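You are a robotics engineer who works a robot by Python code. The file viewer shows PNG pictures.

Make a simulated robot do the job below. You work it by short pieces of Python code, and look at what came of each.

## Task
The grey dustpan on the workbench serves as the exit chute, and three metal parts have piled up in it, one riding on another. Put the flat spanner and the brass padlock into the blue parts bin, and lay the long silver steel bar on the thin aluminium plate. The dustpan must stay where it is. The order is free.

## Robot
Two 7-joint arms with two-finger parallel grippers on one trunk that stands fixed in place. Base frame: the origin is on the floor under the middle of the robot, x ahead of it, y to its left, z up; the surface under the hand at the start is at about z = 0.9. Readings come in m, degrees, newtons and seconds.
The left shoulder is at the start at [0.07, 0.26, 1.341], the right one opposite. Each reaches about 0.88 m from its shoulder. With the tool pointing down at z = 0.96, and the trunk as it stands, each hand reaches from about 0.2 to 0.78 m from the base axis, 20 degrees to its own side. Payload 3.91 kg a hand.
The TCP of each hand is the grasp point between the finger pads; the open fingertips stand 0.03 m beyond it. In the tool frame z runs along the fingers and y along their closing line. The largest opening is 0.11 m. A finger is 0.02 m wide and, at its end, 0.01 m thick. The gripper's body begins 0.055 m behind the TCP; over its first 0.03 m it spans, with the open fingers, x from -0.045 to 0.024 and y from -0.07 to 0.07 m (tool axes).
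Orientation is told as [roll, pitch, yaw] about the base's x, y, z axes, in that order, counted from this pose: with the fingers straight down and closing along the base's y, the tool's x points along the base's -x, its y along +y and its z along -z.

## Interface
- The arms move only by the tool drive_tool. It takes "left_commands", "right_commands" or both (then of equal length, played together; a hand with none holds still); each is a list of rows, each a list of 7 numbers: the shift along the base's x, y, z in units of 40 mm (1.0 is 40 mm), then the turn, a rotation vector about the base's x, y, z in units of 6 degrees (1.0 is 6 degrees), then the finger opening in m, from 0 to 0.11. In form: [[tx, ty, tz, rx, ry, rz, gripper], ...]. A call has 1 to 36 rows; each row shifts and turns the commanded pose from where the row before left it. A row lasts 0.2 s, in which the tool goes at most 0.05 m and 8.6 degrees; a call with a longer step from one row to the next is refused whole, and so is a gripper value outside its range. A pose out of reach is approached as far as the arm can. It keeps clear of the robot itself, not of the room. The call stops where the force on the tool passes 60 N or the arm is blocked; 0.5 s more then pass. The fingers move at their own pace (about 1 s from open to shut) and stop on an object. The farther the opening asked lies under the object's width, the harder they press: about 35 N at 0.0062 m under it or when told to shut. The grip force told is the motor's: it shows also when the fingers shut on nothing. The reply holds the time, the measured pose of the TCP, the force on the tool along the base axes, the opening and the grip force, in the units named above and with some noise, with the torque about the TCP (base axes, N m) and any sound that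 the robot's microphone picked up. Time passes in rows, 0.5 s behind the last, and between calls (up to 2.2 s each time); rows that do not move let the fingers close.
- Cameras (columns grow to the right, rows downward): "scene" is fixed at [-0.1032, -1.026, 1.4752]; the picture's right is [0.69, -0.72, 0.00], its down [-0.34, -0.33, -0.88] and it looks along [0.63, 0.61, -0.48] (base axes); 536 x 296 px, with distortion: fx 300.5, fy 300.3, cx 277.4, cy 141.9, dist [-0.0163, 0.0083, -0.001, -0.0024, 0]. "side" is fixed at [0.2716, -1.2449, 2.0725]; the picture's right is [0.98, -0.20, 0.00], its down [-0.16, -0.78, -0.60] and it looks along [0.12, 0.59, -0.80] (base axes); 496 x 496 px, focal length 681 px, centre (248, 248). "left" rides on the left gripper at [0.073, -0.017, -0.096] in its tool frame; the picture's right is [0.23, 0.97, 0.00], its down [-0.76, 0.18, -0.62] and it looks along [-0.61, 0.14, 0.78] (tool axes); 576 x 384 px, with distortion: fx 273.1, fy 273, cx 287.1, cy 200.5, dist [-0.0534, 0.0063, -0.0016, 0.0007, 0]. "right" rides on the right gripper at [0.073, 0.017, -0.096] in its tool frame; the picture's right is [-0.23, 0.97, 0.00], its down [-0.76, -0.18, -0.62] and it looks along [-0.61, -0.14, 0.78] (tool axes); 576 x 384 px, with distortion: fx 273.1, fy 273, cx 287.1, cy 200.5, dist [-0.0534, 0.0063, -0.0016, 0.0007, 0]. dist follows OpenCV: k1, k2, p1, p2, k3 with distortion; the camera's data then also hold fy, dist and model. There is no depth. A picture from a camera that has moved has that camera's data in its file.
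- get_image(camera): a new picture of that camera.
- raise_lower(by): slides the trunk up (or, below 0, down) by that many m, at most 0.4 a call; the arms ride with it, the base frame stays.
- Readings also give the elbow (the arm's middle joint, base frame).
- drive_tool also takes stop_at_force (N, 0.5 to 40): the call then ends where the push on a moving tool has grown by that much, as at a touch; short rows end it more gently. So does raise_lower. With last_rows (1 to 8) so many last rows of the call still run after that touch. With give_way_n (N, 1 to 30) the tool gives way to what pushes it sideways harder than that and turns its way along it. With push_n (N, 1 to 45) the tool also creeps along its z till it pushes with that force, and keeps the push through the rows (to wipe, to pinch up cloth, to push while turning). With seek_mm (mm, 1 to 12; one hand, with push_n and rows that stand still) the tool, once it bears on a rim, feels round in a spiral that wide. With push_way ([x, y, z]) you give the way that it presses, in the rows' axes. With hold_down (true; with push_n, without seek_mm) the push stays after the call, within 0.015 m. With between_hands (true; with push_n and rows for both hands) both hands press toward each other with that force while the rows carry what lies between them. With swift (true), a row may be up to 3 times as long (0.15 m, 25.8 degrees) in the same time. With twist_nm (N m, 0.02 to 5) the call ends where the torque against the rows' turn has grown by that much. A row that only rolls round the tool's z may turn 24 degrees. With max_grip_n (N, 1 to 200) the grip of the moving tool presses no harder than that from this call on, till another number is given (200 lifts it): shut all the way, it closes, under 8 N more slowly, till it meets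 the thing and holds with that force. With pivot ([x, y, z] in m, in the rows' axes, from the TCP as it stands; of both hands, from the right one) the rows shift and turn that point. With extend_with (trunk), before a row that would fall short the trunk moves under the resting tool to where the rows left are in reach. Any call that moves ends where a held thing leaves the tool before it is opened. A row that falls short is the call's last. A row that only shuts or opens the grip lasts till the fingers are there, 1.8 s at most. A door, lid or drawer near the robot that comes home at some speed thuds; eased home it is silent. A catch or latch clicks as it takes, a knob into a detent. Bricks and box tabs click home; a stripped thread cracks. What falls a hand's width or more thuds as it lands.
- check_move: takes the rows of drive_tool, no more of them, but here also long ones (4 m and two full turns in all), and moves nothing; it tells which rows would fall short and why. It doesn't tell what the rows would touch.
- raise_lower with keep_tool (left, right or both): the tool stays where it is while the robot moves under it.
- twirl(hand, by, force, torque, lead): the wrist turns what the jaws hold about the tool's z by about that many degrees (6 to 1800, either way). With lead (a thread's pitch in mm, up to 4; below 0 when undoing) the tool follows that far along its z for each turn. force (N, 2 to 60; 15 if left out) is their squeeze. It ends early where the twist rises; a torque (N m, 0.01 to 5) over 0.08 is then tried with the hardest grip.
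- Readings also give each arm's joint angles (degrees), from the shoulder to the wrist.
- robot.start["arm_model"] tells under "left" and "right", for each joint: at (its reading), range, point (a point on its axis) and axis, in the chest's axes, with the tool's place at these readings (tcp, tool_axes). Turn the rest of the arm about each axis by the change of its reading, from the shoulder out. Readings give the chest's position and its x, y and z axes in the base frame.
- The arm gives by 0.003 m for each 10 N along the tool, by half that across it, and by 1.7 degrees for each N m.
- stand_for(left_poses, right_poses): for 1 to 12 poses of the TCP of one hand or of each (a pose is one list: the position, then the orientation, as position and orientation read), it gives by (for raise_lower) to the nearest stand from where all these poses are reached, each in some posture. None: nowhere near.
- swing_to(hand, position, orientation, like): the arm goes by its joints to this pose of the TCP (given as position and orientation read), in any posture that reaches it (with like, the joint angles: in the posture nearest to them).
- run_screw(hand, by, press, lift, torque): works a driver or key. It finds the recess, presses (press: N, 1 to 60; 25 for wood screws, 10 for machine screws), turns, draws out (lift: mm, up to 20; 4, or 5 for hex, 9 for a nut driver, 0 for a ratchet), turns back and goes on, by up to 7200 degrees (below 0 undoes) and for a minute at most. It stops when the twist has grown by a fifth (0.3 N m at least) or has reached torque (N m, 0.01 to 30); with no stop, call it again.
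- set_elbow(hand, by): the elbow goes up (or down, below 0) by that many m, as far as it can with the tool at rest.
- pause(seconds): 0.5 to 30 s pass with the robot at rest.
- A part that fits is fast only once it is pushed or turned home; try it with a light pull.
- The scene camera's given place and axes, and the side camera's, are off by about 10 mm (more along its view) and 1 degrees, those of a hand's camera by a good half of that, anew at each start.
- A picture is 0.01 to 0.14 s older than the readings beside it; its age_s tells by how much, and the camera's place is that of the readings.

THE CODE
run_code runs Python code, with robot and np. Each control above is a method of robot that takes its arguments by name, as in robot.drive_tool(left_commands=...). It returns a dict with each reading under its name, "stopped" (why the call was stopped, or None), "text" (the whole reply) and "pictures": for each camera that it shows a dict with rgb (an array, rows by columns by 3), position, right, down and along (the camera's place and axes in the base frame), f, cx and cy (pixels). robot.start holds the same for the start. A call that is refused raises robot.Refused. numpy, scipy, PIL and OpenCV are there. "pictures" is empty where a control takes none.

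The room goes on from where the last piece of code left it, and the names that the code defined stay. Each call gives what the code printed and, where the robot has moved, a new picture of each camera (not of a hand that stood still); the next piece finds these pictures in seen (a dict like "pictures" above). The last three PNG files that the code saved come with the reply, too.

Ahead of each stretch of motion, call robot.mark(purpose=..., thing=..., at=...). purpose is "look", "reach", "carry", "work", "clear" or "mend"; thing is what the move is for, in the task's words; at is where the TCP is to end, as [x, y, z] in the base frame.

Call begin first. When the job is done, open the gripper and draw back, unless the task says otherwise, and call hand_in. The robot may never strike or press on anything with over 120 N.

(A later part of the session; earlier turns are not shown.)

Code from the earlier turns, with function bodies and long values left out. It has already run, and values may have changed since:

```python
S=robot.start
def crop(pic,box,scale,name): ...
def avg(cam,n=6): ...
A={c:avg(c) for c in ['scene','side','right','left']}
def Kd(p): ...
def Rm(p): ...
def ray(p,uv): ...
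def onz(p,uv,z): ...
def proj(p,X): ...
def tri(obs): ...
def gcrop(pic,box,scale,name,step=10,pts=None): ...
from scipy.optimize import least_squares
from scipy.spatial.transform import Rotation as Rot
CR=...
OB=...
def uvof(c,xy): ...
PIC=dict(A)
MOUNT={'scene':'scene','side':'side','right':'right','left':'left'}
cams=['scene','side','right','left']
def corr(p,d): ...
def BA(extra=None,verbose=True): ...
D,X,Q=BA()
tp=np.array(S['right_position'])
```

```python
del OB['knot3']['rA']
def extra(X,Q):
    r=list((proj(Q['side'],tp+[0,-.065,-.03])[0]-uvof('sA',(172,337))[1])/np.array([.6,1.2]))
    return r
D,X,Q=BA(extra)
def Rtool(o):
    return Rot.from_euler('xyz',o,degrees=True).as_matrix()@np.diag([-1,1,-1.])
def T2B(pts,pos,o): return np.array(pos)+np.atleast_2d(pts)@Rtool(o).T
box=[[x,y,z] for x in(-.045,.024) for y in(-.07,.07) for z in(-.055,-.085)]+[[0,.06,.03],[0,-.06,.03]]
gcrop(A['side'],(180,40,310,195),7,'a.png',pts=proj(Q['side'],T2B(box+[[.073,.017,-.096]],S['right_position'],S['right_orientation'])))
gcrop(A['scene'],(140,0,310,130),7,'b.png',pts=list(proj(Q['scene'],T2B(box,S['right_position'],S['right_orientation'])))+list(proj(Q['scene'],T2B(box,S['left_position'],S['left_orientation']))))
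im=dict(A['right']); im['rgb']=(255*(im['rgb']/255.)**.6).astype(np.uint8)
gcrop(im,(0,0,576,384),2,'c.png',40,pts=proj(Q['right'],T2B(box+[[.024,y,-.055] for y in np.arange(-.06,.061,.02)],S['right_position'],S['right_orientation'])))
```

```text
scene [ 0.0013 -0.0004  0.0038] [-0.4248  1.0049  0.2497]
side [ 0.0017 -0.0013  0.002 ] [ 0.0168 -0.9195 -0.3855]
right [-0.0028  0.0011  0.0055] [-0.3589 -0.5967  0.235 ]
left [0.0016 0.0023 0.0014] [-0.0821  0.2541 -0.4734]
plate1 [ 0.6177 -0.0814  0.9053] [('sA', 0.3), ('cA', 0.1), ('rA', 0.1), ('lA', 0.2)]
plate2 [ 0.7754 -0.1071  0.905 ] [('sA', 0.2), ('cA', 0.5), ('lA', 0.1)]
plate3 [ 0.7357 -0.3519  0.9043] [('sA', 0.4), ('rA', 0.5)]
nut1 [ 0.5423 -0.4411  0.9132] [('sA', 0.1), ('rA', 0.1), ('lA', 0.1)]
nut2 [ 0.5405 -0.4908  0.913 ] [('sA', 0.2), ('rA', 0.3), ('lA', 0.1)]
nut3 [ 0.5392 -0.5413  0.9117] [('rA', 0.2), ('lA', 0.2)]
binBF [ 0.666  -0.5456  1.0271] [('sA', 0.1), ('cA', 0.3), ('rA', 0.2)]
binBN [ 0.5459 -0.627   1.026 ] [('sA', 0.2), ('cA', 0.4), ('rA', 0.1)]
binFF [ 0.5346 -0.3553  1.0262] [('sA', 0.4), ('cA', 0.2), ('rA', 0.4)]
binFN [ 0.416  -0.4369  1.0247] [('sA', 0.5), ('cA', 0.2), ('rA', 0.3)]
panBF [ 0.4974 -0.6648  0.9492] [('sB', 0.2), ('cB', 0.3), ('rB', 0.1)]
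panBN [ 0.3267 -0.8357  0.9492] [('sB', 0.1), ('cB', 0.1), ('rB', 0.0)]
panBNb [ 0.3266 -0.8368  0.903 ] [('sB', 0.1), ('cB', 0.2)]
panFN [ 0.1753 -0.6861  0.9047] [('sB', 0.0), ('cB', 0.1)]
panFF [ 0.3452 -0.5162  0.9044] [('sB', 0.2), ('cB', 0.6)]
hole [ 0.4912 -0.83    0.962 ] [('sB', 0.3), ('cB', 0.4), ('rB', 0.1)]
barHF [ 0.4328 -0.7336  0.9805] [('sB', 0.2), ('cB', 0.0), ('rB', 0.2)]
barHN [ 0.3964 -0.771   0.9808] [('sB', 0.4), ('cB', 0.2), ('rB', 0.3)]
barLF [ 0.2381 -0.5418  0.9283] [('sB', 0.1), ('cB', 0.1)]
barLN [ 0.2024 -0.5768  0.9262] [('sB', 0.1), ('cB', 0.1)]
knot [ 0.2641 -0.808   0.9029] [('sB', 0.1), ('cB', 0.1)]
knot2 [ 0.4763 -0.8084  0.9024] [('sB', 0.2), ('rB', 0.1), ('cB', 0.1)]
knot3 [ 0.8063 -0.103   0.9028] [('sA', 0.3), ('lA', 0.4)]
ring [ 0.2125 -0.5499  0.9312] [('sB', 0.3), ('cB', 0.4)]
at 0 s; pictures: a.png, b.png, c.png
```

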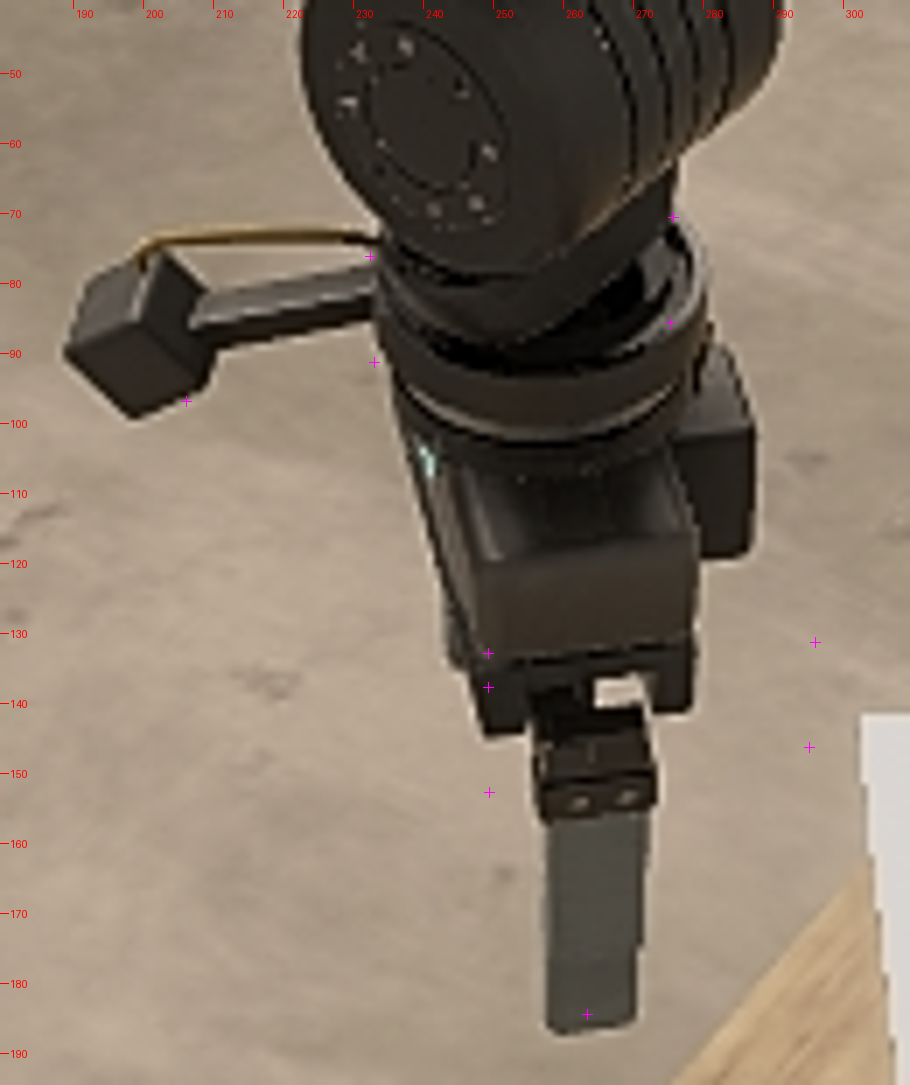

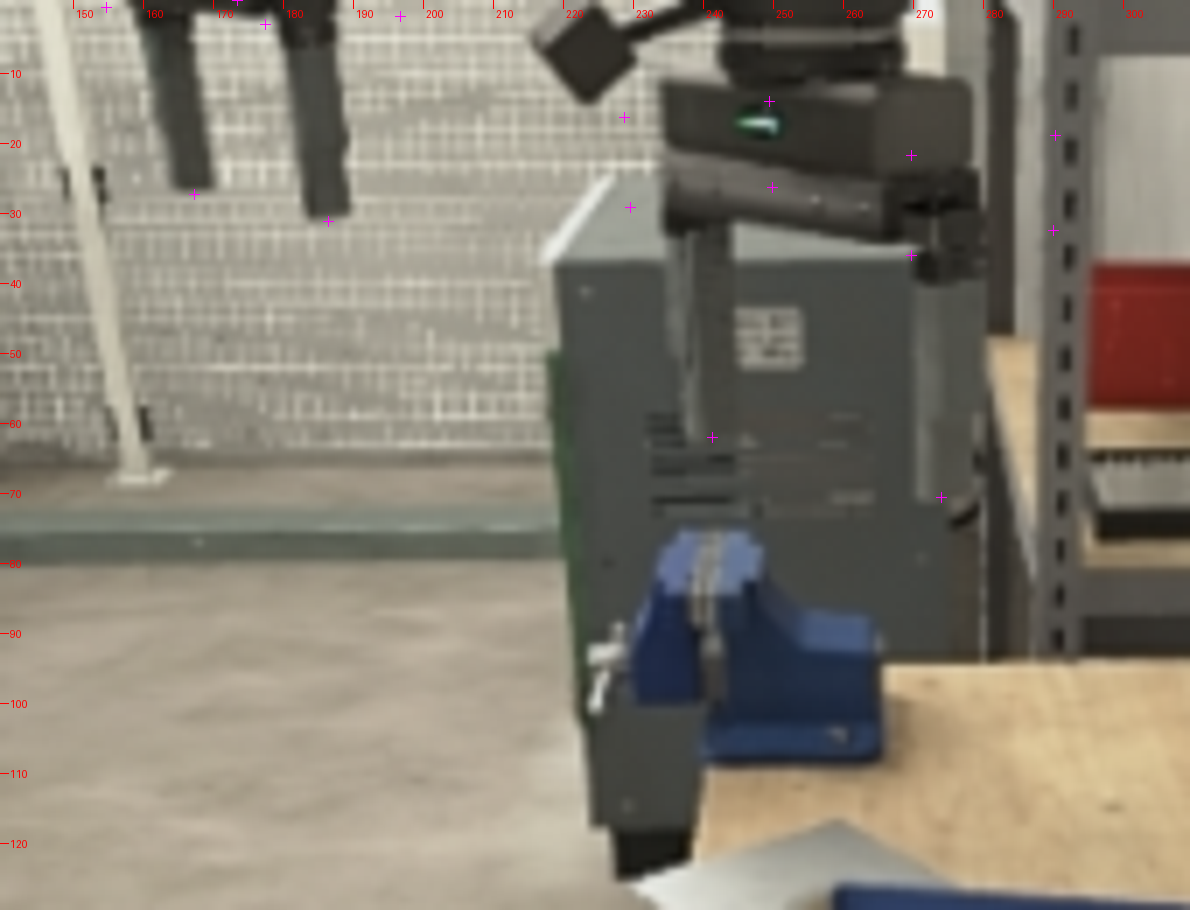

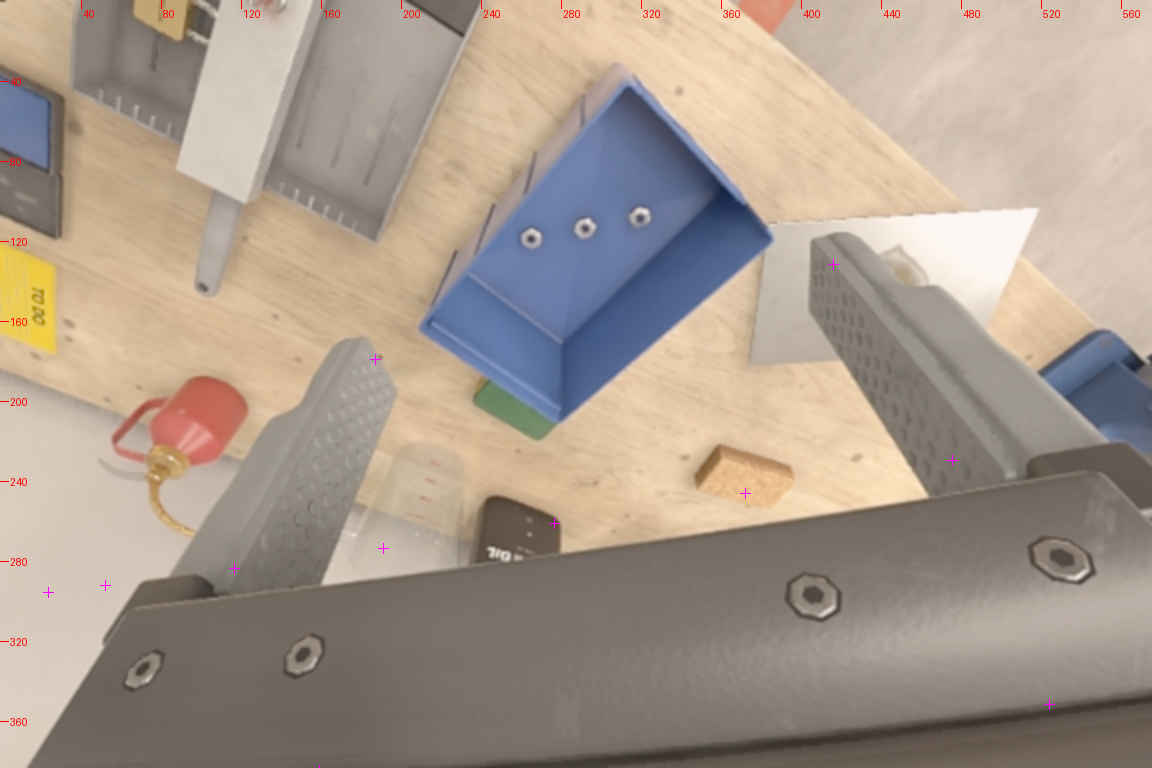

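```python
def onplane(p,uv,P0,n):
    o,v=ray(p,uv); return o+v*((P0-o)@n)/(v@n)
unit=lambda v:np.array(v,float)/np.linalg.norm(v)
R0=Rtool(S['right_orientation'])
for uv in [(548,236),(66,304)]:
    print('body corner',(onplane(Q['right'],uv,tp+R0@[0,0,-.055],R0[:,2])-tp)@R0)
def barframe(X):
    C=np.mean([X[k] for k in['barHF','barHN','barLF','barLN']],0)
    a=unit(X['barHF']+X['barHN']-X['barLF']-X['barLN']); w=unit(np.cross([0,0,1],a)); n=np.cross(a,w); return C,a,w,n
bC,ba,bw,bn=barframe(X); print(bC,ba,bw,bn,np.degrees(np.arcsin(ba[2])),np.degrees(np.arctan2(ba[1],ba[0])))
sp={k:onplane(Q['side'],uvof('sB',xy)[1],bC+bn*.004,bn) for k,xy in dict(ring=(95,176),ringend=(66,162),neck=(395,345),head=(450,368),tip=(490,380)).items()}
print(sp, np.linalg.norm(sp['tip']-sp['ringend']))
sa=unit(sp['neck']-sp['ring']); print(np.degrees(np.arctan2(sa[1],sa[0])))
cur=dict(p=np.array(S['right_position']),R=R0,g=0.11); last=S
def upd(r):
    global last
    last=r; cur['p']=np.array(r['right_position']); cur['R']=Rtool(r['right_orientation'])
    print({k.replace('right_',''):r[k] for k in r if k.startswith('right_') or k in('stopped','clock')})
    for l in r['text'].split('\n'):
        if not l.startswith(('left_','right_','chest','clock')): print(l)
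from scipy.interpolate import make_interp_spline
from scipy.special import comb
def rows_to(p,R=None,g=None,via=(),v=0.036,w=6.5,n=None,gspan=(0,1),rspan=(0,1)):
    # Bezier path with eased ends; v = top step (m/row), w = top turn (deg/row)
    p0,Ra,g0=cur['p'],cur['R'],cur['g']; R=Ra if R is None else R; g=g0 if g is None else g
    cp=np.array([p0,*via,p],float); k=len(cp)-1; t=np.linspace(0,1,400)
    B=sum(comb(k,i)*np.outer(t**i*(1-t)**(k-i),cp[i]) for i in range(k+1))
    L=np.r_[0,np.cumsum(np.linalg.norm(np.diff(B,axis=0),axis=1))]
    rv=Rot.from_matrix(R@Ra.T).as_rotvec(); ang=np.degrees(np.linalg.norm(rv))
    if n is None: n=int(max(2,np.ceil(1.34*L[-1]/v),np.ceil(1.34*ang/(rspan[1]-rspan[0])/w)))
    tt=(np.arange(n)+.5)/n; vel=np.minimum(1,np.minimum(tt,1-tt)/.25); s=np.r_[0,np.cumsum(vel)]/vel.sum()
    pts=np.array([np.interp(s*L[-1],L,B[:,j]) for j in range(3)]).T
    sr=np.clip((s-rspan[0])/(rspan[1]-rspan[0]),0,1); sg=np.clip((s-gspan[0])/(gspan[1]-gspan[0]),0,1)
    rows=[[*((pts[i+1]-pts[i])/.04),*(np.degrees(rv)*(sr[i+1]-sr[i])/6),g0+(g-g0)*sg[i+1]] for i in range(n)]
    rows_to.pts=pts
    return [[float(x) for x in r] for r in rows]
def drive(rows,**kw):
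    r=robot.drive_tool(right_commands=rows,**kw); cur['g']=rows[-1][6]; upd(r); return r
def frame(axis,n):
    # tool z = -n, tool x = -axis
    z=-unit(n); x=-unit(axis-(axis@z)*z); return np.array([x,np.cross(z,x),z]).T
def eul(R): return Rot.from_matrix(R@np.diag([-1,1,-1.])).as_euler('xyz',degrees=True)
Rs=frame(sa,bn); sC=(sp['tip']+sp['ringend'])/2-bn*.004
pre=sC+bn*(.03+.06); print(sC,pre,eul(Rs))
rows=rows_to(pre,Rs,0.04,via=[pre+bn*.14]); print(len(rows))
print(robot.check_move(right_commands=rows)['text'])
for j in S['arm_model']['right']['joints'] if 'joints' in S['arm_model']['right'] else []: print(j)
```

```text
body corner [ 0.0182  0.0555 -0.055 ]
body corner [ 0.0184 -0.0606 -0.055 ]
[ 0.3174 -0.6558  0.954 ] [ 0.6964 -0.6916  0.1914] [ 0.7046  0.7096 -0.    ] [-0.1358  0.1349  0.9815] 11.036413488480314 -44.799853990656615
{'ring': array([ 0.2126, -0.5492,  0.9289]), 'ringend': array([ 0.2038, -0.5407,  0.9265]), 'neck': array([ 0.2979, -0.6411,  0.9533]), 'head': array([ 0.3131, -0.6541,  0.9572]), 'tip': array([ 0.3242, -0.6618,  0.9598])} 0.1739873909487829
-47.10750425036638
[ 0.2645 -0.6018  0.9392] [ 0.2523 -0.5896  1.0276] [  0.4416 -11.0277 -47.1075]
14
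every row is in reach
at 0 s; pictures: scene, side
```

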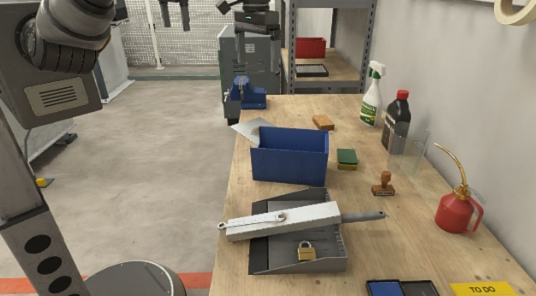

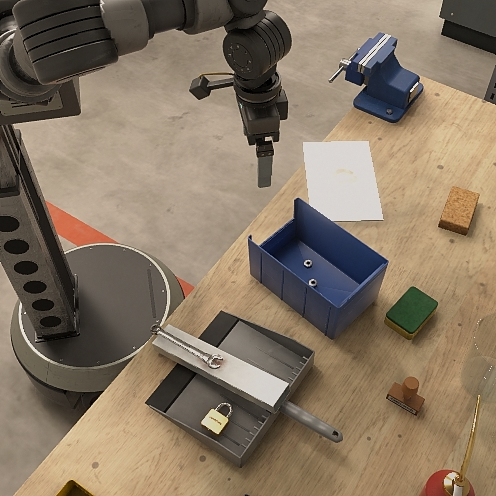

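```python
robot.mark(purpose='reach',thing='flat spanner',at=list(map(float,sC+bn*.031)))
r=drive(rows)
print(pre,eul(Rs))
B={c:avg(c,4) for c in ['scene','side','right']}
QB={c:corr(B[c],D[c]) for c in B}
pts=[X[k] for k in X if k.startswith(('bar','pan','ring','hole','knot'))]+list(sp.values())
gcrop(B['right'],(0,0,576,384),2.5,'a.png',20,pts=proj(QB['right'],pts))
def tips(g=None):
    g=last['right_width'] if g is None else g
    return cur['p']+np.array([[x,s*(g/2+t),.03] for x in(-.01,.01) for s in(-1,1) for t in(0,.01)])@cur['R'].T
gcrop(B['side'],(130,260,270,400),7,'b.png',pts=proj(QB['side'],tips()))
gcrop(B['scene'],(200,150,320,250),8,'c.png',pts=proj(QB['scene'],tips()))
```

```text
{'stopped': None, 'clock': 3.2, 'position': [0.2508, -0.5921, 1.0276], 'orientation': [0.3, -11.2, -47.0], 'contact_force': [0.5, 0.1, 0.1], 'moment': [-0.02, -0.02, 0.03], 'width': 0.0412, 'finger_force': 0.1, 'joint angles': [27.3, 108.0, -61.5, 127.3, -49.8, -16.0, 158.5], 'elbow': [0.0412, -0.6297, 1.4293]}
right joints allow a turn about the tool's z of: [10.0, -330.0]
trunk travel left (down, up): [-0.851, 0.089]
[ 0.2523 -0.5896  1.0276] [  0.4416 -11.0277 -47.1075]
at 3 s; pictures: scene, right, side, a.png, b.png, c.png
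```

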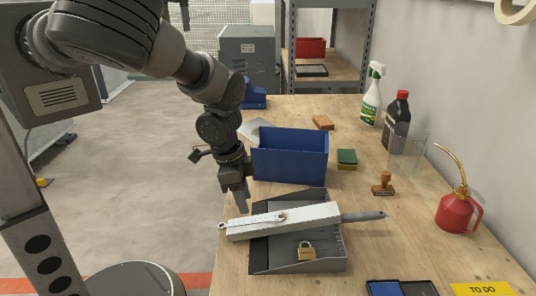

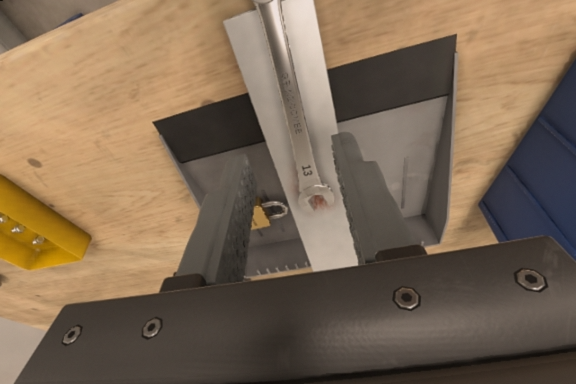

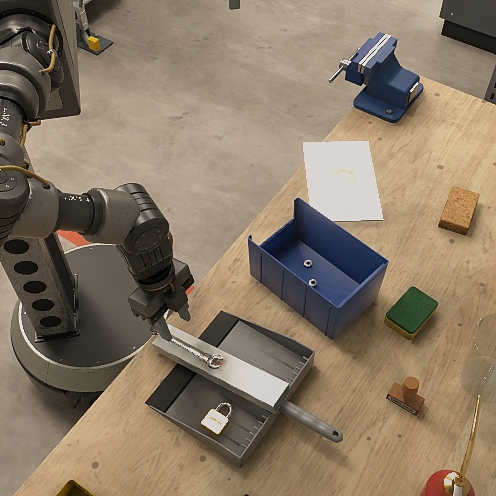

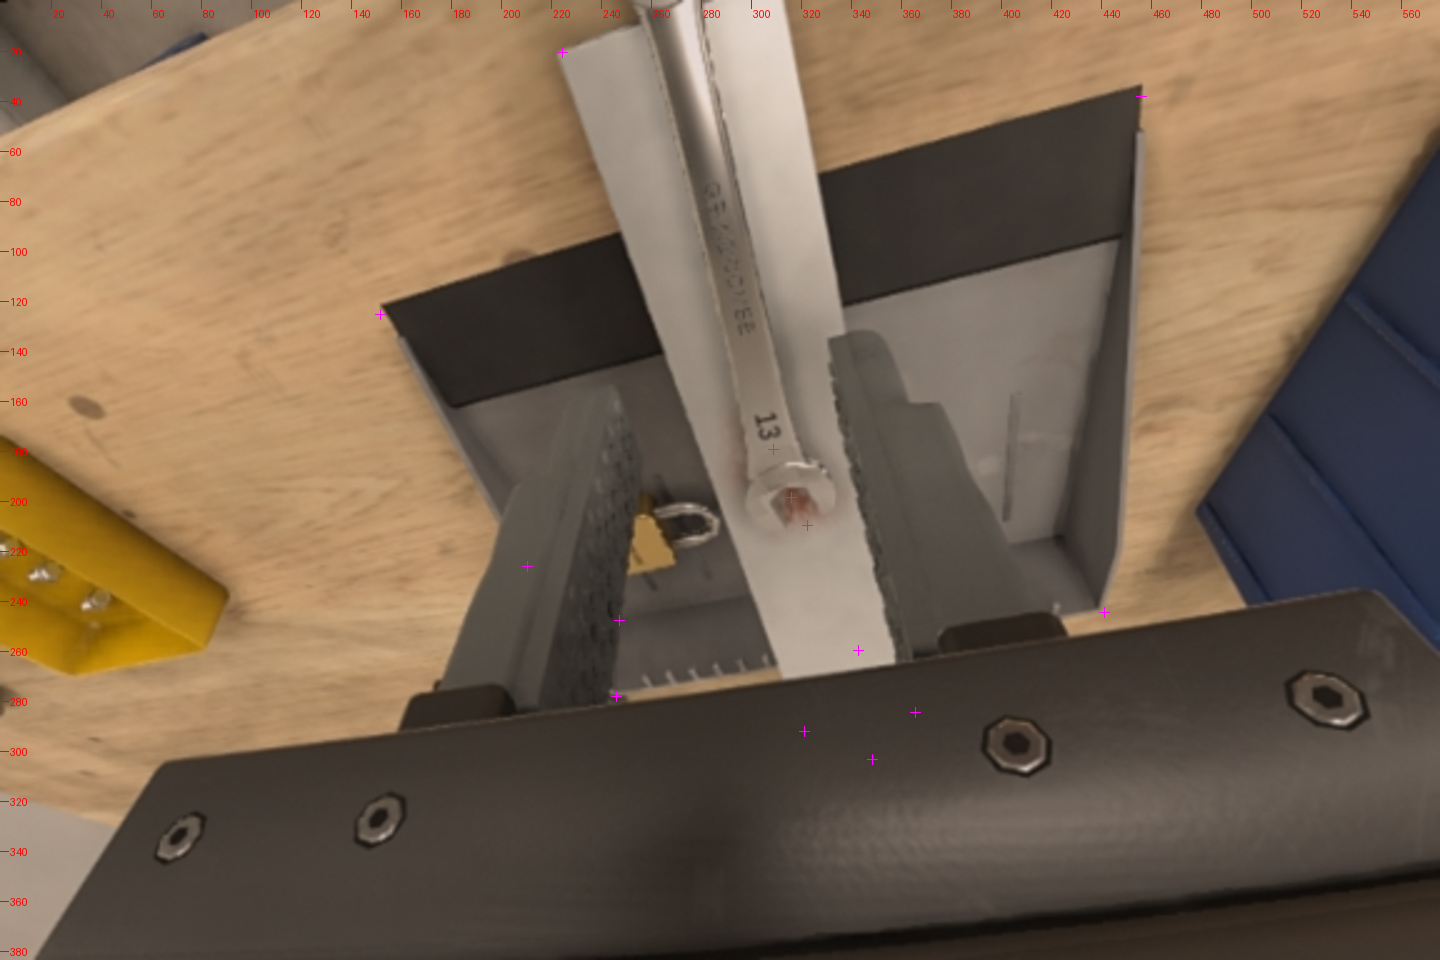

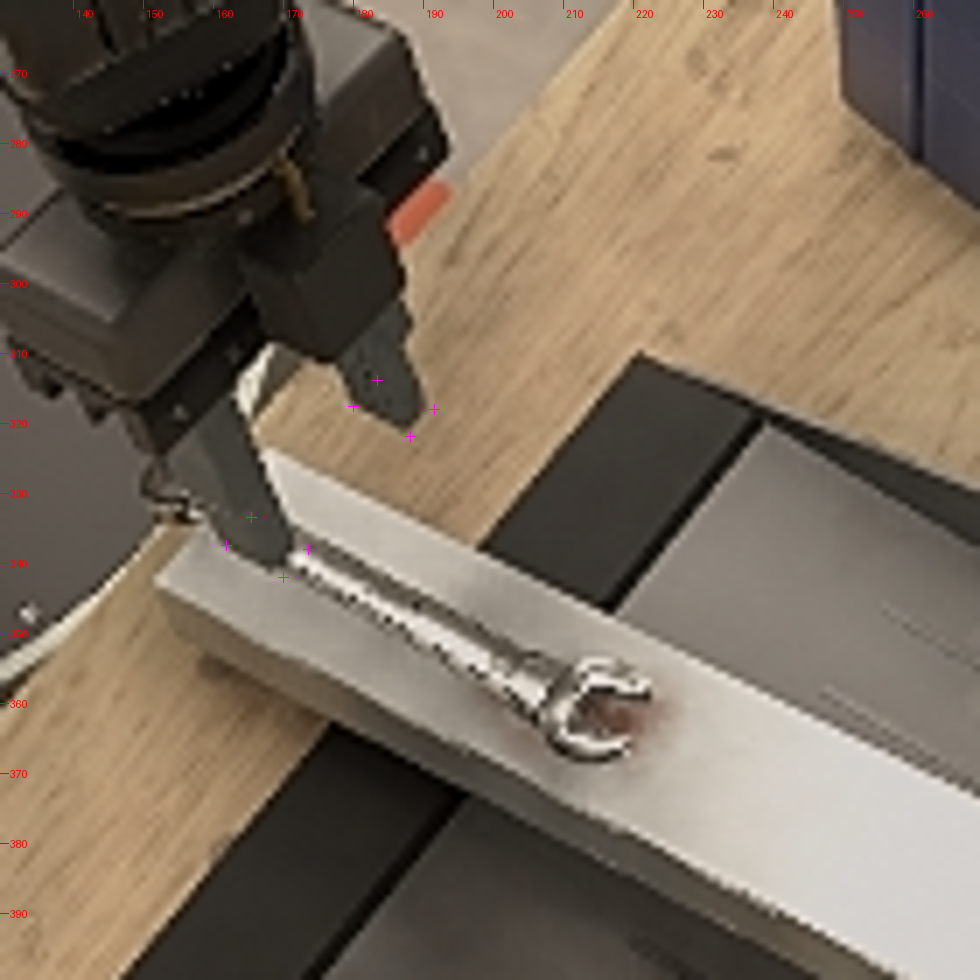

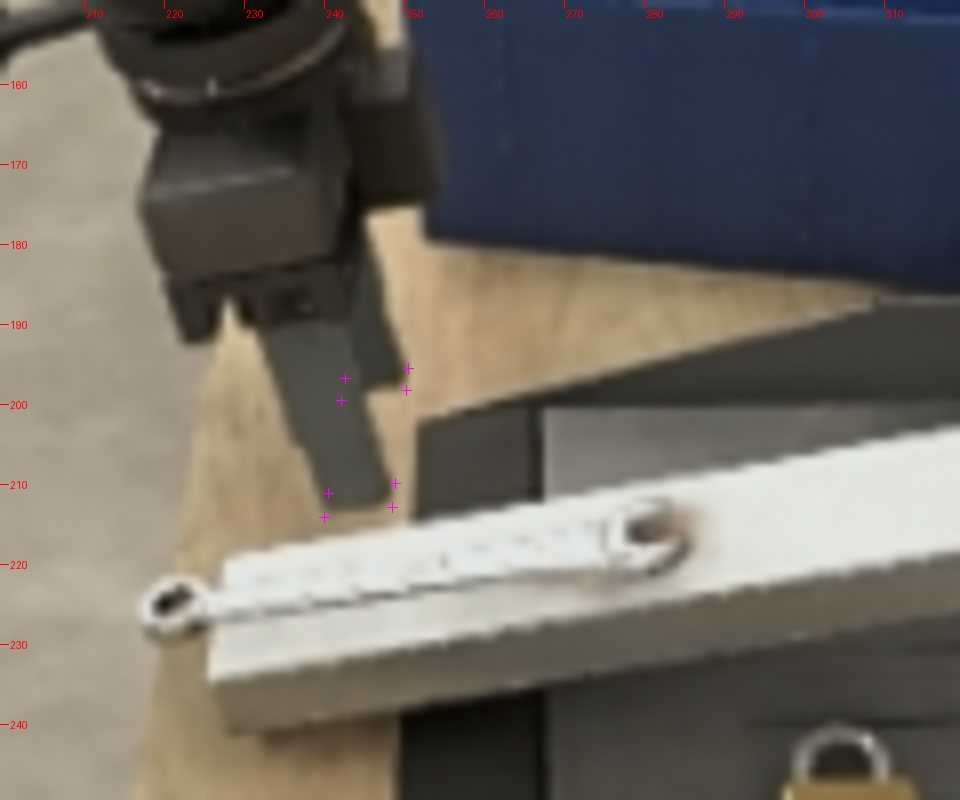

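```python
PIC['r1']=B['right']; MOUNT['r1']='right'; CR['r1']=('r1',0,0,2.5)
OB['panFN']['r1']=(381,304); OB['panFF']['r1']=(1142,85); OB['barLN']['r1']=(557,52); OB['panBF']['r1']=(1101,609)
OB['binBNb']=dict(sA=(512,1099))
del OB['binBNb']
T1=tips(); P1,R1=cur['p'].copy(),cur['R'].copy(); g1=last['right_width']
def extra(X,Q):
    r=list((proj(Q['side'],tp+[0,-.065,-.03])[0]-uvof('sA',(172,337))[1])/np.array([.6,1.2]))
    # near finger outer edge middle, far finger inner edge middle
    a=P1+R1@[0,-(g1/2+.009),.029]; b=P1+R1@[0,g1/2,.03]
    r+=list((proj(Q['side'],a)[0]-(130+250/7-.5,260+561/7-.5))/.6)
    r+=list((proj(Q['side'],b)[0]-(130+379/7-.5,260+418/7-.5))/.6)
    r+=list((proj(Q['scene'],a)[0]-(200+358/8-.5,150+510/8-.5))/.6)
    return r
D,X,Q=BA(extra)
bC,ba,bw,bn=barframe(X); print(bC,np.degrees(np.arcsin(ba[2])),np.degrees(np.arctan2(ba[1],ba[0])))
gcrop(B['right'],(200,0,400,240),5,'a.png',10,pts=proj(Q['r1'],T1))
print(S['arm_model']['right'])
```

```text
scene [ 0.0023 -0.0007  0.0049] [-0.4619  0.9092  0.2927]
side [ 0.0012 -0.0003  0.0028] [ 0.088  -0.8684 -0.4608]
right [-0.0011  0.0014  0.0058] [-0.3235 -0.5123  0.1967]
left [0.0031 0.0032 0.001 ] [-0.1069  0.4855 -0.4674]
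plate1 [ 0.6191 -0.0773  0.9029] [('sA', 0.4), ('cA', 0.2), ('rA', 0.2), ('lA', 0.3)]
plate2 [ 0.7776 -0.103   0.9025] [('sA', 0.2), ('cA', 0.5), ('lA', 0.1)]
plate3 [ 0.7378 -0.3488  0.9018] [('sA', 0.3), ('rA', 0.4)]
nut1 [ 0.5438 -0.4387  0.9109] [('sA', 0.1), ('rA', 0.1), ('lA', 0.1)]
nut2 [ 0.542  -0.4885  0.9107] [('sA', 0.2), ('rA', 0.3), ('lA', 0.2)]
nut3 [ 0.5409 -0.5395  0.9089] [('rA', 0.2), ('lA', 0.2)]
binBF [ 0.6677 -0.5436  1.0254] [('sA', 0.1), ('cA', 0.3), ('rA', 0.1)]
binBN [ 0.5473 -0.6253  1.0245] [('sA', 0.3), ('cA', 0.4), ('rA', 0.2)]
binFF [ 0.536  -0.3526  1.0243] [('sA', 0.5), ('cA', 0.2), ('rA', 0.4)]
binFN [ 0.4169 -0.4348  1.023 ] [('sA', 0.5), ('cA', 0.3), ('rA', 0.3)]
panBF [ 0.4986 -0.6635  0.9474] [('sB', 0.0), ('cB', 0.4), ('rB', 0.3), ('r1', 0.3)]
panBN [ 0.3279 -0.8346  0.9477] [('sB', 0.2), ('cB', 0.1), ('rB', 0.1)]
panBNb [ 0.328  -0.8353  0.9007] [('sB', 0.2), ('cB', 0.3)]
panFN [ 0.1764 -0.6837  0.9014] [('sB', 0.2), ('cB', 0.2), ('r1', 0.1)]
panFF [ 0.3466 -0.5133  0.9016] [('sB', 0.0), ('cB', 0.5), ('r1', 0.1)]
hole [ 0.4926 -0.8287  0.9604] [('sB', 0.3), ('cB', 0.5), ('rB', 0.1)]
barHF [ 0.434  -0.7323  0.979 ] [('sB', 0.2), ('cB', 0.1), ('rB', 0.2)]
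barHN [ 0.3976 -0.7697  0.9793] [('sB', 0.4), ('cB', 0.2), ('rB', 0.2)]
barLF [ 0.239  -0.5402  0.9266] [('sB', 0.0), ('cB', 0.0)]
barLN [ 0.2032 -0.5766  0.9262] [('sB', 0.2), ('cB', 0.3), ('r1', 0.0)]
knot [ 0.2654 -0.8066  0.9006] [('sB', 0.1), ('cB', 0.2)]
knot2 [ 0.4777 -0.8071  0.9003] [('sB', 0.1), ('rB', 0.1), ('cB', 0.1)]
knot3 [ 0.8087 -0.0988  0.9003] [('sA', 0.3), ('lA', 0.4)]
ring [ 0.2134 -0.5483  0.9295] [('sB', 0.4), ('cB', 0.5)]
[ 0.3184 -0.6547  0.9528] 10.908926368864726 -44.700385567930276
{'at': [-19.49, 132.88, 24.8, 108.15, -74.52, 37.26, 130.25], 'range': [[-66.0, 170.0], [-23.0, 147.0], [-147.0, 147.0], [2.0, 144.0], [-84.0, 84.0], [-115.0, 115.0], [-172.0, 172.0]], 'point': [[0.0698, -0.1875, 0.0001], [0.0698, -0.2598, 0.0001], [0.0956, -0.343, 0.073], [0.1854, -0.5282, 0.2425], [0.3963, -0.4311, 0.2121], [0.4266, -0.467, 0.1504], [0.4266, -0.467, 0.0954]], 'axis': [[0.0, -1.0, 0.0002], [-0.9427, 0.0001, 0.3335], [0.227, -0.7326, 0.6417], [-0.1736, 0.6179, 0.7669], [0.5142, -0.6073, 0.6057], [0.7632, 0.6462, 0.0001], [0.0003, -0.0002, -1.0]], 'slides': [False, False, False, False, False, False, False], 'tcp': [0.4267, -0.467, -0.0396], 'tool_axes': [[-1.0, -0.0001, -0.0003], [-0.0001, 1.0, -0.0002], [0.0003, -0.0002, -1.0]]}
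at 3 s; pictures: a.png
```

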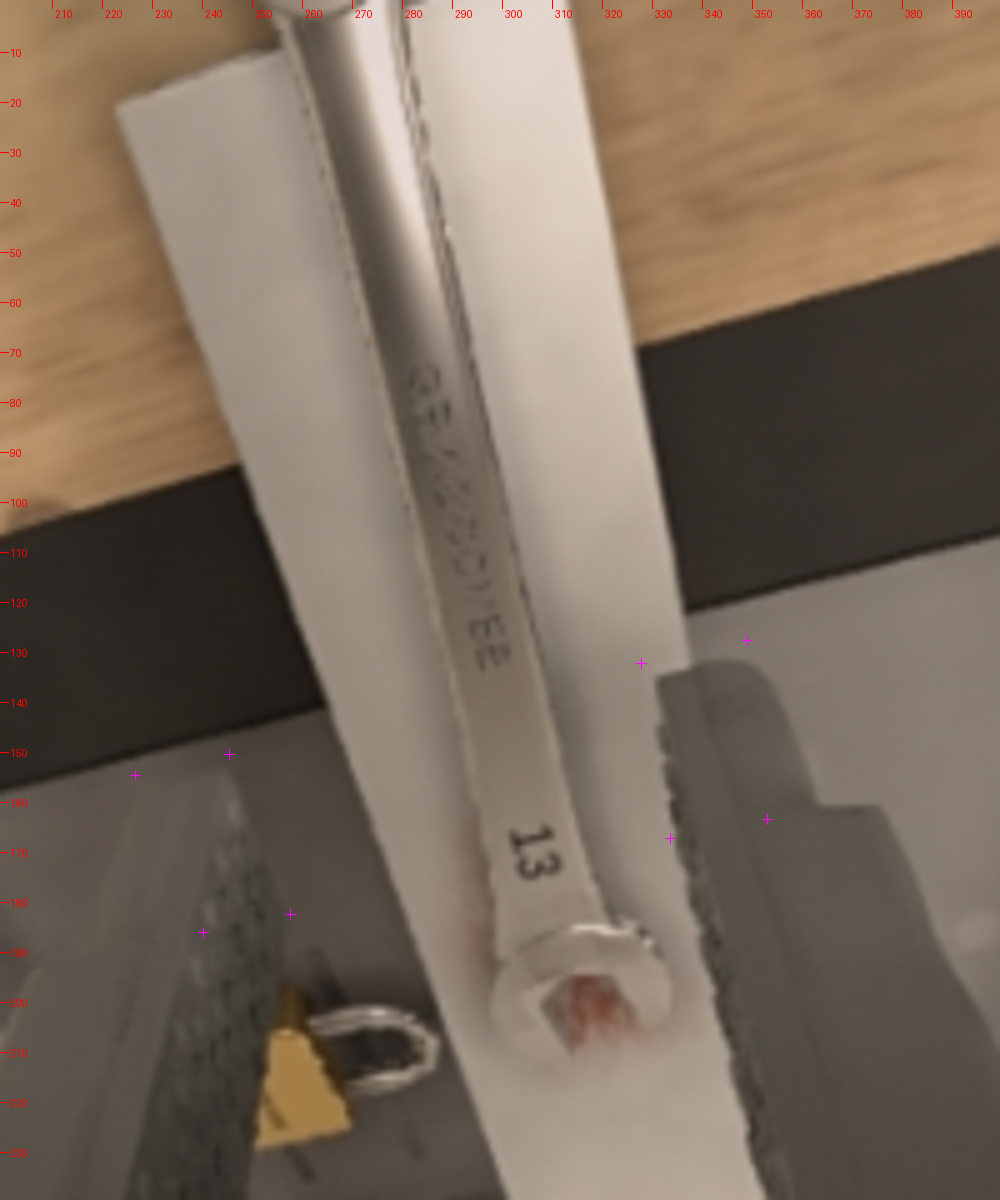

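```python
def r1p(x,y,h=.004): return onplane(Q['r1'],(200+x/5-.5,y/5-.5),bC+bn*h,bn)
E=[(r1p(300,90),r1p(414,60)),(r1p(402,480),r1p(497,455)),(r1p(468,770),r1p(556,750))]
for a,b in E: print((a-P1)@R1,(b-P1)@R1,np.linalg.norm(a-b))
print('head',[(r1p(*q)-P1)@R1 for q in[(492,1000),(672,985),(575,1062),(645,1025),(570,925)]])
print('ring',(X['ring']-P1)@R1)
AM=S['arm_model']['right']; rng=np.array(AM['range'])
def fk(q):
    R=np.eye(3);t=np.zeros(3);pts=[]
    for i in range(7):
        Ri=Rot.from_rotvec(unit(AM['axis'][i])*np.radians(q[i]-AM['at'][i])).as_matrix(); p=np.array(AM['point'][i])
        pts.append(R@p+t); t=t+R@(p-Ri@p); R=R@Ri
    c=np.array(last['chest position'])
    return R@AM['tcp']+t+c, R@np.array(AM['tool_axes']).T, np.array(pts)+c
def ik(p,R,q0):
    q=np.array(q0,float); pa,Ra,_=fk(q); rv=Rot.from_matrix(R@Ra.T).as_rotvec()
    for s in np.linspace(0,1,25)[1:]:
        pt=pa+(p-pa)*s; Rt=Rot.from_rotvec(rv*s).as_matrix()@Ra
        for _ in range(2):
            def e(q):
                a,b,_=fk(q); return np.r_[pt-a,Rot.from_matrix(Rt@b.T).as_rotvec()]
            e0=e(q); J=np.array([(e0-e(q+.01*d))/.01 for d in np.eye(7)]).T; q=q+np.linalg.pinv(J)@e0
    return q
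q1=last['right_joint angles']; print(fk(q1)[0],cur['p'])
binC=np.mean([X[k] for k in X if k.startswith('bin')],0); bu=X['binBF']+X['binBN']-X['binFF']-X['binFN']; bu[2]=0; bu=unit(bu); bv=np.cross([0,0,1],bu)
print(binC,np.degrees(np.arctan2(bu[1],bu[0])))
for k in X:
    if k.startswith(('nut','bin')): print(k,(X[k]-binC)@bu,(X[k]-binC)@bv)
for yaw in(-55,-30,125,90):
    print(yaw,ik(np.r_[binC[:2],.94],Rtool([0,0,yaw]),q1))
for yaw in (-55,-75,-90):
    rows=rows_to(np.r_[binC[:2],1.1],Rtool([0,0,yaw]))+[[0,0,-1,0,0,0,.04]]*4
    print(yaw,robot.check_move(right_commands=rows)['text'])
```

```text
[ 0.059  -0.0034  0.0866] [0.0587 0.0095 0.0866] 0.01287728638432916
[ 0.0148 -0.0032  0.0868] [0.015  0.0093 0.0868] 0.012507440365965041
[-0.0283 -0.0045  0.0871] [-0.0281  0.0087  0.087 ] 0.013189738754817132
head [array([-0.0716, -0.0103,  0.0873]), array([-0.0754,  0.0193,  0.0873]), array([-0.0885,  0.0007,  0.0874]), array([-0.083 ,  0.0137,  0.0873]), array([-0.0595,  0.0051,  0.0872])]
ring [0.0754 0.0021 0.0851]
[ 0.2505 -0.5912  1.0263] [ 0.2508 -0.5921  1.0276]
[ 0.542  -0.4891  1.0243] -55.51544298475019
nut1 -0.0404992763136175 0.030013479665814698
nut2 -0.0004897641959488807 0.00036492126410752365
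nut3 0.04092759546657371 -0.029431026291363595
binBF 0.1160886137177583 0.07275924126430046
binBN 0.11528979076783835 -0.07275924126430043
binFF -0.11583549052557798 0.0723621862042367
binFN -0.11554291396001873 -0.07236218620423669
-55 [ 57.1766  47.0552 -50.5984  61.6872 -91.5621 -25.6234 152.3483]
-30 [ 57.5761  47.2741 -51.7036  61.9143 -91.1107 -24.9271 127.5814]
125 [ 60.661   48.6473 -59.6926  63.4515 -87.8534 -20.1229 -25.6778]
90 [ 59.8421  48.3252 -57.6423  63.0595 -88.6879 -21.3207   8.8568]
-55 right hand would fall short: row 6 (row 6: joint 5, 7 at its end (1 is at the shoulder); short by 0.012 m and 1.0 degrees; another posture of the arm reaches the last pose; with extend_with the robot looks for a place from which the rows are in reach)
-75 right hand would fall short: row 4, 5, 6, 7, 8, 9, 10, 11 (row 4: joint 7 at its end (1 is at the shoulder); short by 0.017 m and 2.0 degrees; another posture of the arm reaches the last pose; with extend_with the robot looks for a place from which the rows are in reach)
-90 right hand would fall short: row 4, 5, 6, 7, 8, 9, 10, 11, 12 (row 4: joint 7 at its end (1 is at the shoulder); short by 0.031 m and 5.0 degrees; another posture of the arm reaches the last pose; with extend_with the robot looks for a place from which the rows are in reach)
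at 3 s; pictures: scene, side
```

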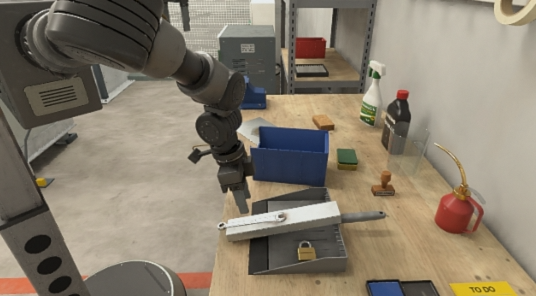

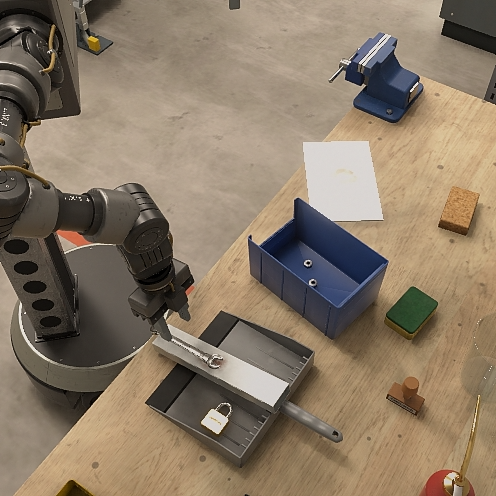

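```python
Gs=P1+R1@[-.003,.0027,.0909]   # bar top under the shank
Rs=frame(unit((E[2][0]+E[2][1])-(E[0][0]+E[0][1])),bn); print(eul(Rs),Gs)
robot.mark(purpose='reach',thing='flat spanner',at=list(map(float,Gs+bn*.0305)))
r=drive(rows_to(Gs+bn*.035,Rs,0.028,v=.02))
print('rel',(cur['p']-Gs)@Rs)
r=drive([[*map(float,-bn*.001/.04),0,0,0,.028]]*9,stop_at_force=2.0)
print('rel',(cur['p']-Gs)@Rs)
```

```text
[  0.557  -10.8949 -47.6451] [ 0.2672 -0.605   0.939 ]
{'stopped': None, 'clock': 4.6, 'position': [0.2639, -0.5996, 0.971], 'orientation': [0.7, -10.7, -47.7], 'contact_force': [0.9, 0.1, 0.0], 'moment': [0.02, 0.0, 0.05], 'width': 0.0295, 'finger_force': 0.1, 'joint angles': [25.2, 100.9, -65.3, 119.5, -44.8, -18.6, 154.2], 'elbow': [0.0628, -0.6404, 1.384]}
right joints allow a turn about the tool's z of: [10.0, -320.0]
trunk travel left (down, up): [-0.851, 0.089]
rel [ 0.      0.0015 -0.0326]
{'stopped': "stopped in row 7 (right hand): the force on the tool changed by as much as was asked; the commanded pose now lies on the row's line, as far along as the tool got", 'clock': 6.5, 'position': [0.2648, -0.5975, 0.9676], 'orientation': [0.7, -10.7, -47.7], 'contact_force': [-0.3, 0.5, 0.9], 'moment': [-0.03, 0.03, -0.01], 'width': 0.0265, 'finger_force': 0.1, 'joint angles': [25.0, 100.3, -65.2, 119.2, -44.9, -19.0, 154.3], 'elbow': [0.0623, -0.6388, 1.3822]}
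right joints allow a turn about the tool's z of: [10.0, -320.0]
trunk travel left (down, up): [-0.851, 0.089]
stopped in row 7 (right hand): the force on the tool changed by as much as was asked; the commanded pose now lies on the row's line, as far along as the tool got
rel [ 0.0016  0.0036 -0.0294]
at 6 s; pictures: scene, right, side
```

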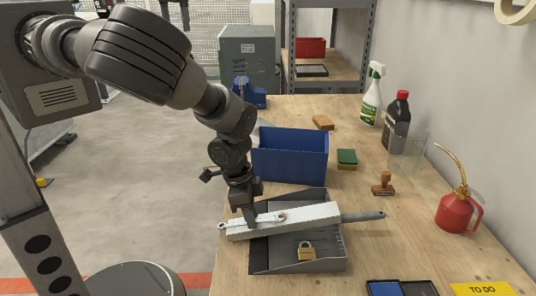

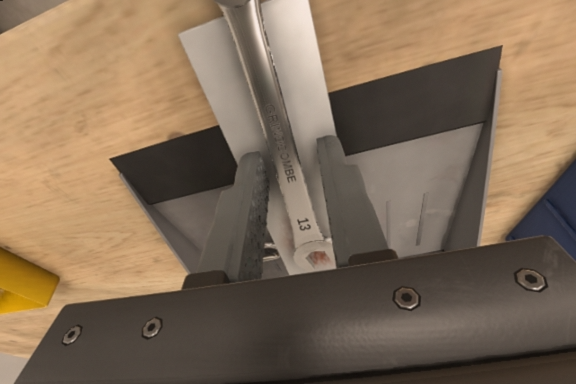

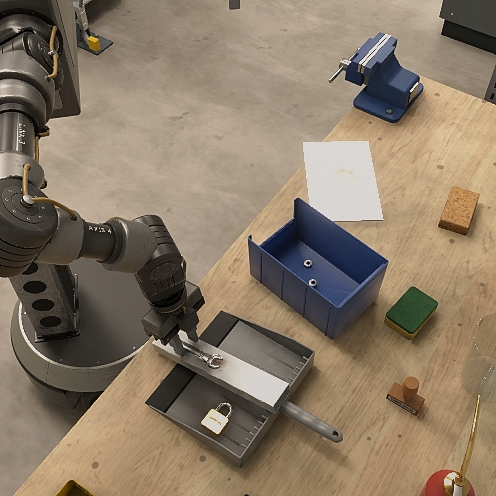

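```python
meas={}
def upd(r):
    global last
    last=r; meas['p']=np.array(r['right_position']); meas['R']=Rtool(r['right_orientation'])
    print({k.replace('right_',''):r[k] for k in r if k.startswith('right_') or k in('clock',)}, 'chest z',r['chest position'][2])
    for l in r['text'].split('\n'):
        if not l.startswith(('left_','right_','chest','clock','trunk')): print(l)
def drive(rows,**kw):
    r=robot.drive_tool(right_commands=rows,**kw); cur['g']=rows[-1][6]; upd(r)
    if r['stopped']: cur['p'],cur['R']=meas['p'].copy(),meas['R'].copy()
    else:
        for w in rows:
            cur['p']=cur['p']+np.array(w[:3])*.04; cur['R']=Rot.from_rotvec(np.radians(np.array(w[3:6])*6)).as_matrix()@cur['R']
    print('meas-cmd',meas['p']-cur['p'],np.degrees(Rot.from_matrix(meas['R']@cur['R'].T).as_rotvec()))
    return r
d=Rs@[0,-.003,-.0006]
r=drive([[*map(float,d/.04),0,0,0,.024],[0,0,0,0,0,0,0.0],[0,0,0,0,0,0,0.0]],max_grip_n=30)
gcrop(avg('right',3),(160,0,420,300),4,'a.png',20)
```

```text
{'clock': 7.5, 'position': [0.2622, -0.6001, 0.969], 'orientation': [0.7, -10.7, -47.8], 'contact_force': [0.3, 0.1, -0.9], 'mean force': [0.4, 0.13, 0.31], 'moment': [0.03, 0.02, 0.02], 'width': 0.013, 'finger_force': 29.3, 'joint angles': [24.9, 100.8, -65.6, 119.3, -44.3, -18.7, 154.0], 'elbow': [0.0628, -0.6379, 1.3856]} chest z 1.3401
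right joints allow a turn about the tool's z of: [10.0, -320.0]
meas-cmd [-0.0003 -0.0007  0.0008] [ 0.  -0.  -0.1]
at 8 s; pictures: scene, right, side, a.png
```

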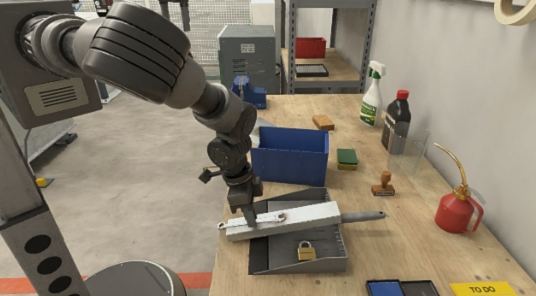

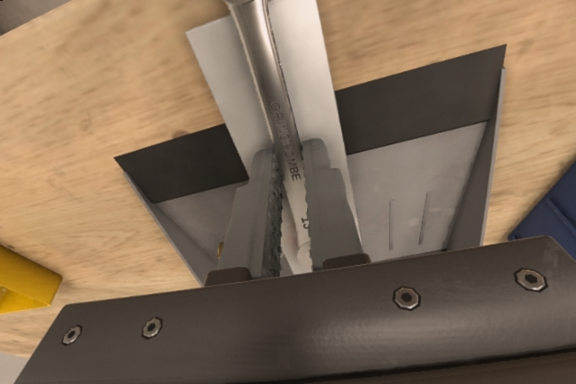

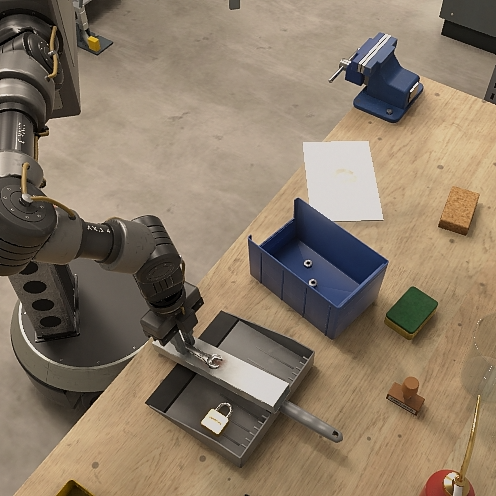

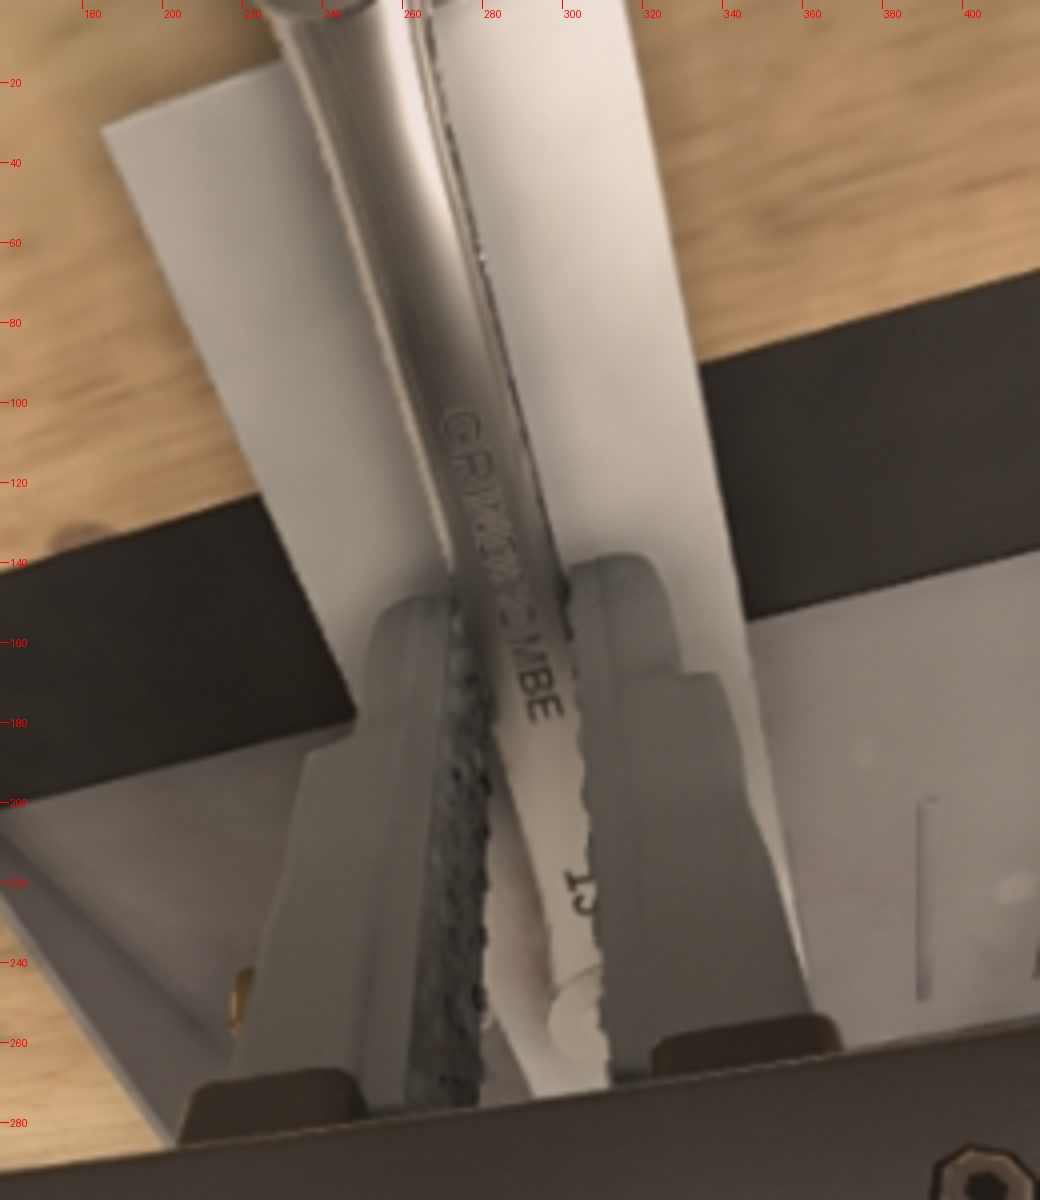

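```python
for s_,c_ in [((0,255),(140,205)),((117,322),(330,165)),((140,405),(348,258)),((15,335),(165,290))]:
    p,e=tri([(Q['side'],(130+s_[0]/7-.5,260+s_[1]/7-.5)),(Q['scene'],(200+c_[0]/8-.5,150+c_[1]/8-.5))]); print((p-P1)@R1,e)
# bin floor corners seen in the first right picture
for xy in [(283,529),(120,408)]:
    p=onz(Q['right'],uvof('rA',xy)[1],.903); print('floor',(p-binC)@bu,(p-binC)@bv)
for xy in [(52,493),(281,650)]:
    p=onz(Q['right'],uvof('rA',xy)[1],1.02); print('ledge',(p-binC)@bu,(p-binC)@bv)
for xy in [(345,600),(648,823)]:
    p=onz(Q['side'],uvof('sA',xy)[1],.903); print('floor',(p-binC)@bu,(p-binC)@bv)
print('nut d',np.linalg.norm(onz(Q['right'],uvof('rA',(305,329))[1],.91)-onz(Q['right'],uvof('rA',(344,329))[1],.91)))
C_=avg('side'); C2=avg('scene')
body=np.array([[x,y,z] for x in(-.024,.024) for y in(-.058,.058) for z in(-.055,-.07,-.095)]+[[x,y,z] for x in(-.045,) for y in(-.015,.015) for z in(-.06,-.095)])
bp=meas['p']+body@meas['R'].T
gcrop(C_,(120,260,230,370),9,'a.png',pts=proj(Q['side'],bp))
gcrop(C2,(190,145,290,240),9,'b.png',pts=proj(Q['scene'],bp))
```

```text
[ 0.025  -0.0454 -0.0956] [0.0005, 0.0005]
[-0.0257 -0.052  -0.1048] [0.0032, 0.0032]
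[-0.0245 -0.0548 -0.0771] [0.0021, 0.0021]
[ 0.0241 -0.0513 -0.0722] [0.0002, 0.0002]
floor 0.11033446231228067 0.0680081977012122
floor 0.1111263683142917 -0.051576676816311604
ledge 0.10728222871836146 -0.06915285692803672
ledge 0.10744309329937624 0.06780807181894143
floor -0.09932980562937126 0.06713565318781725
floor 0.06841125509995337 0.06835000421279945
nut d 0.02020499575088782
at 8 s; pictures: a.png, b.png
```

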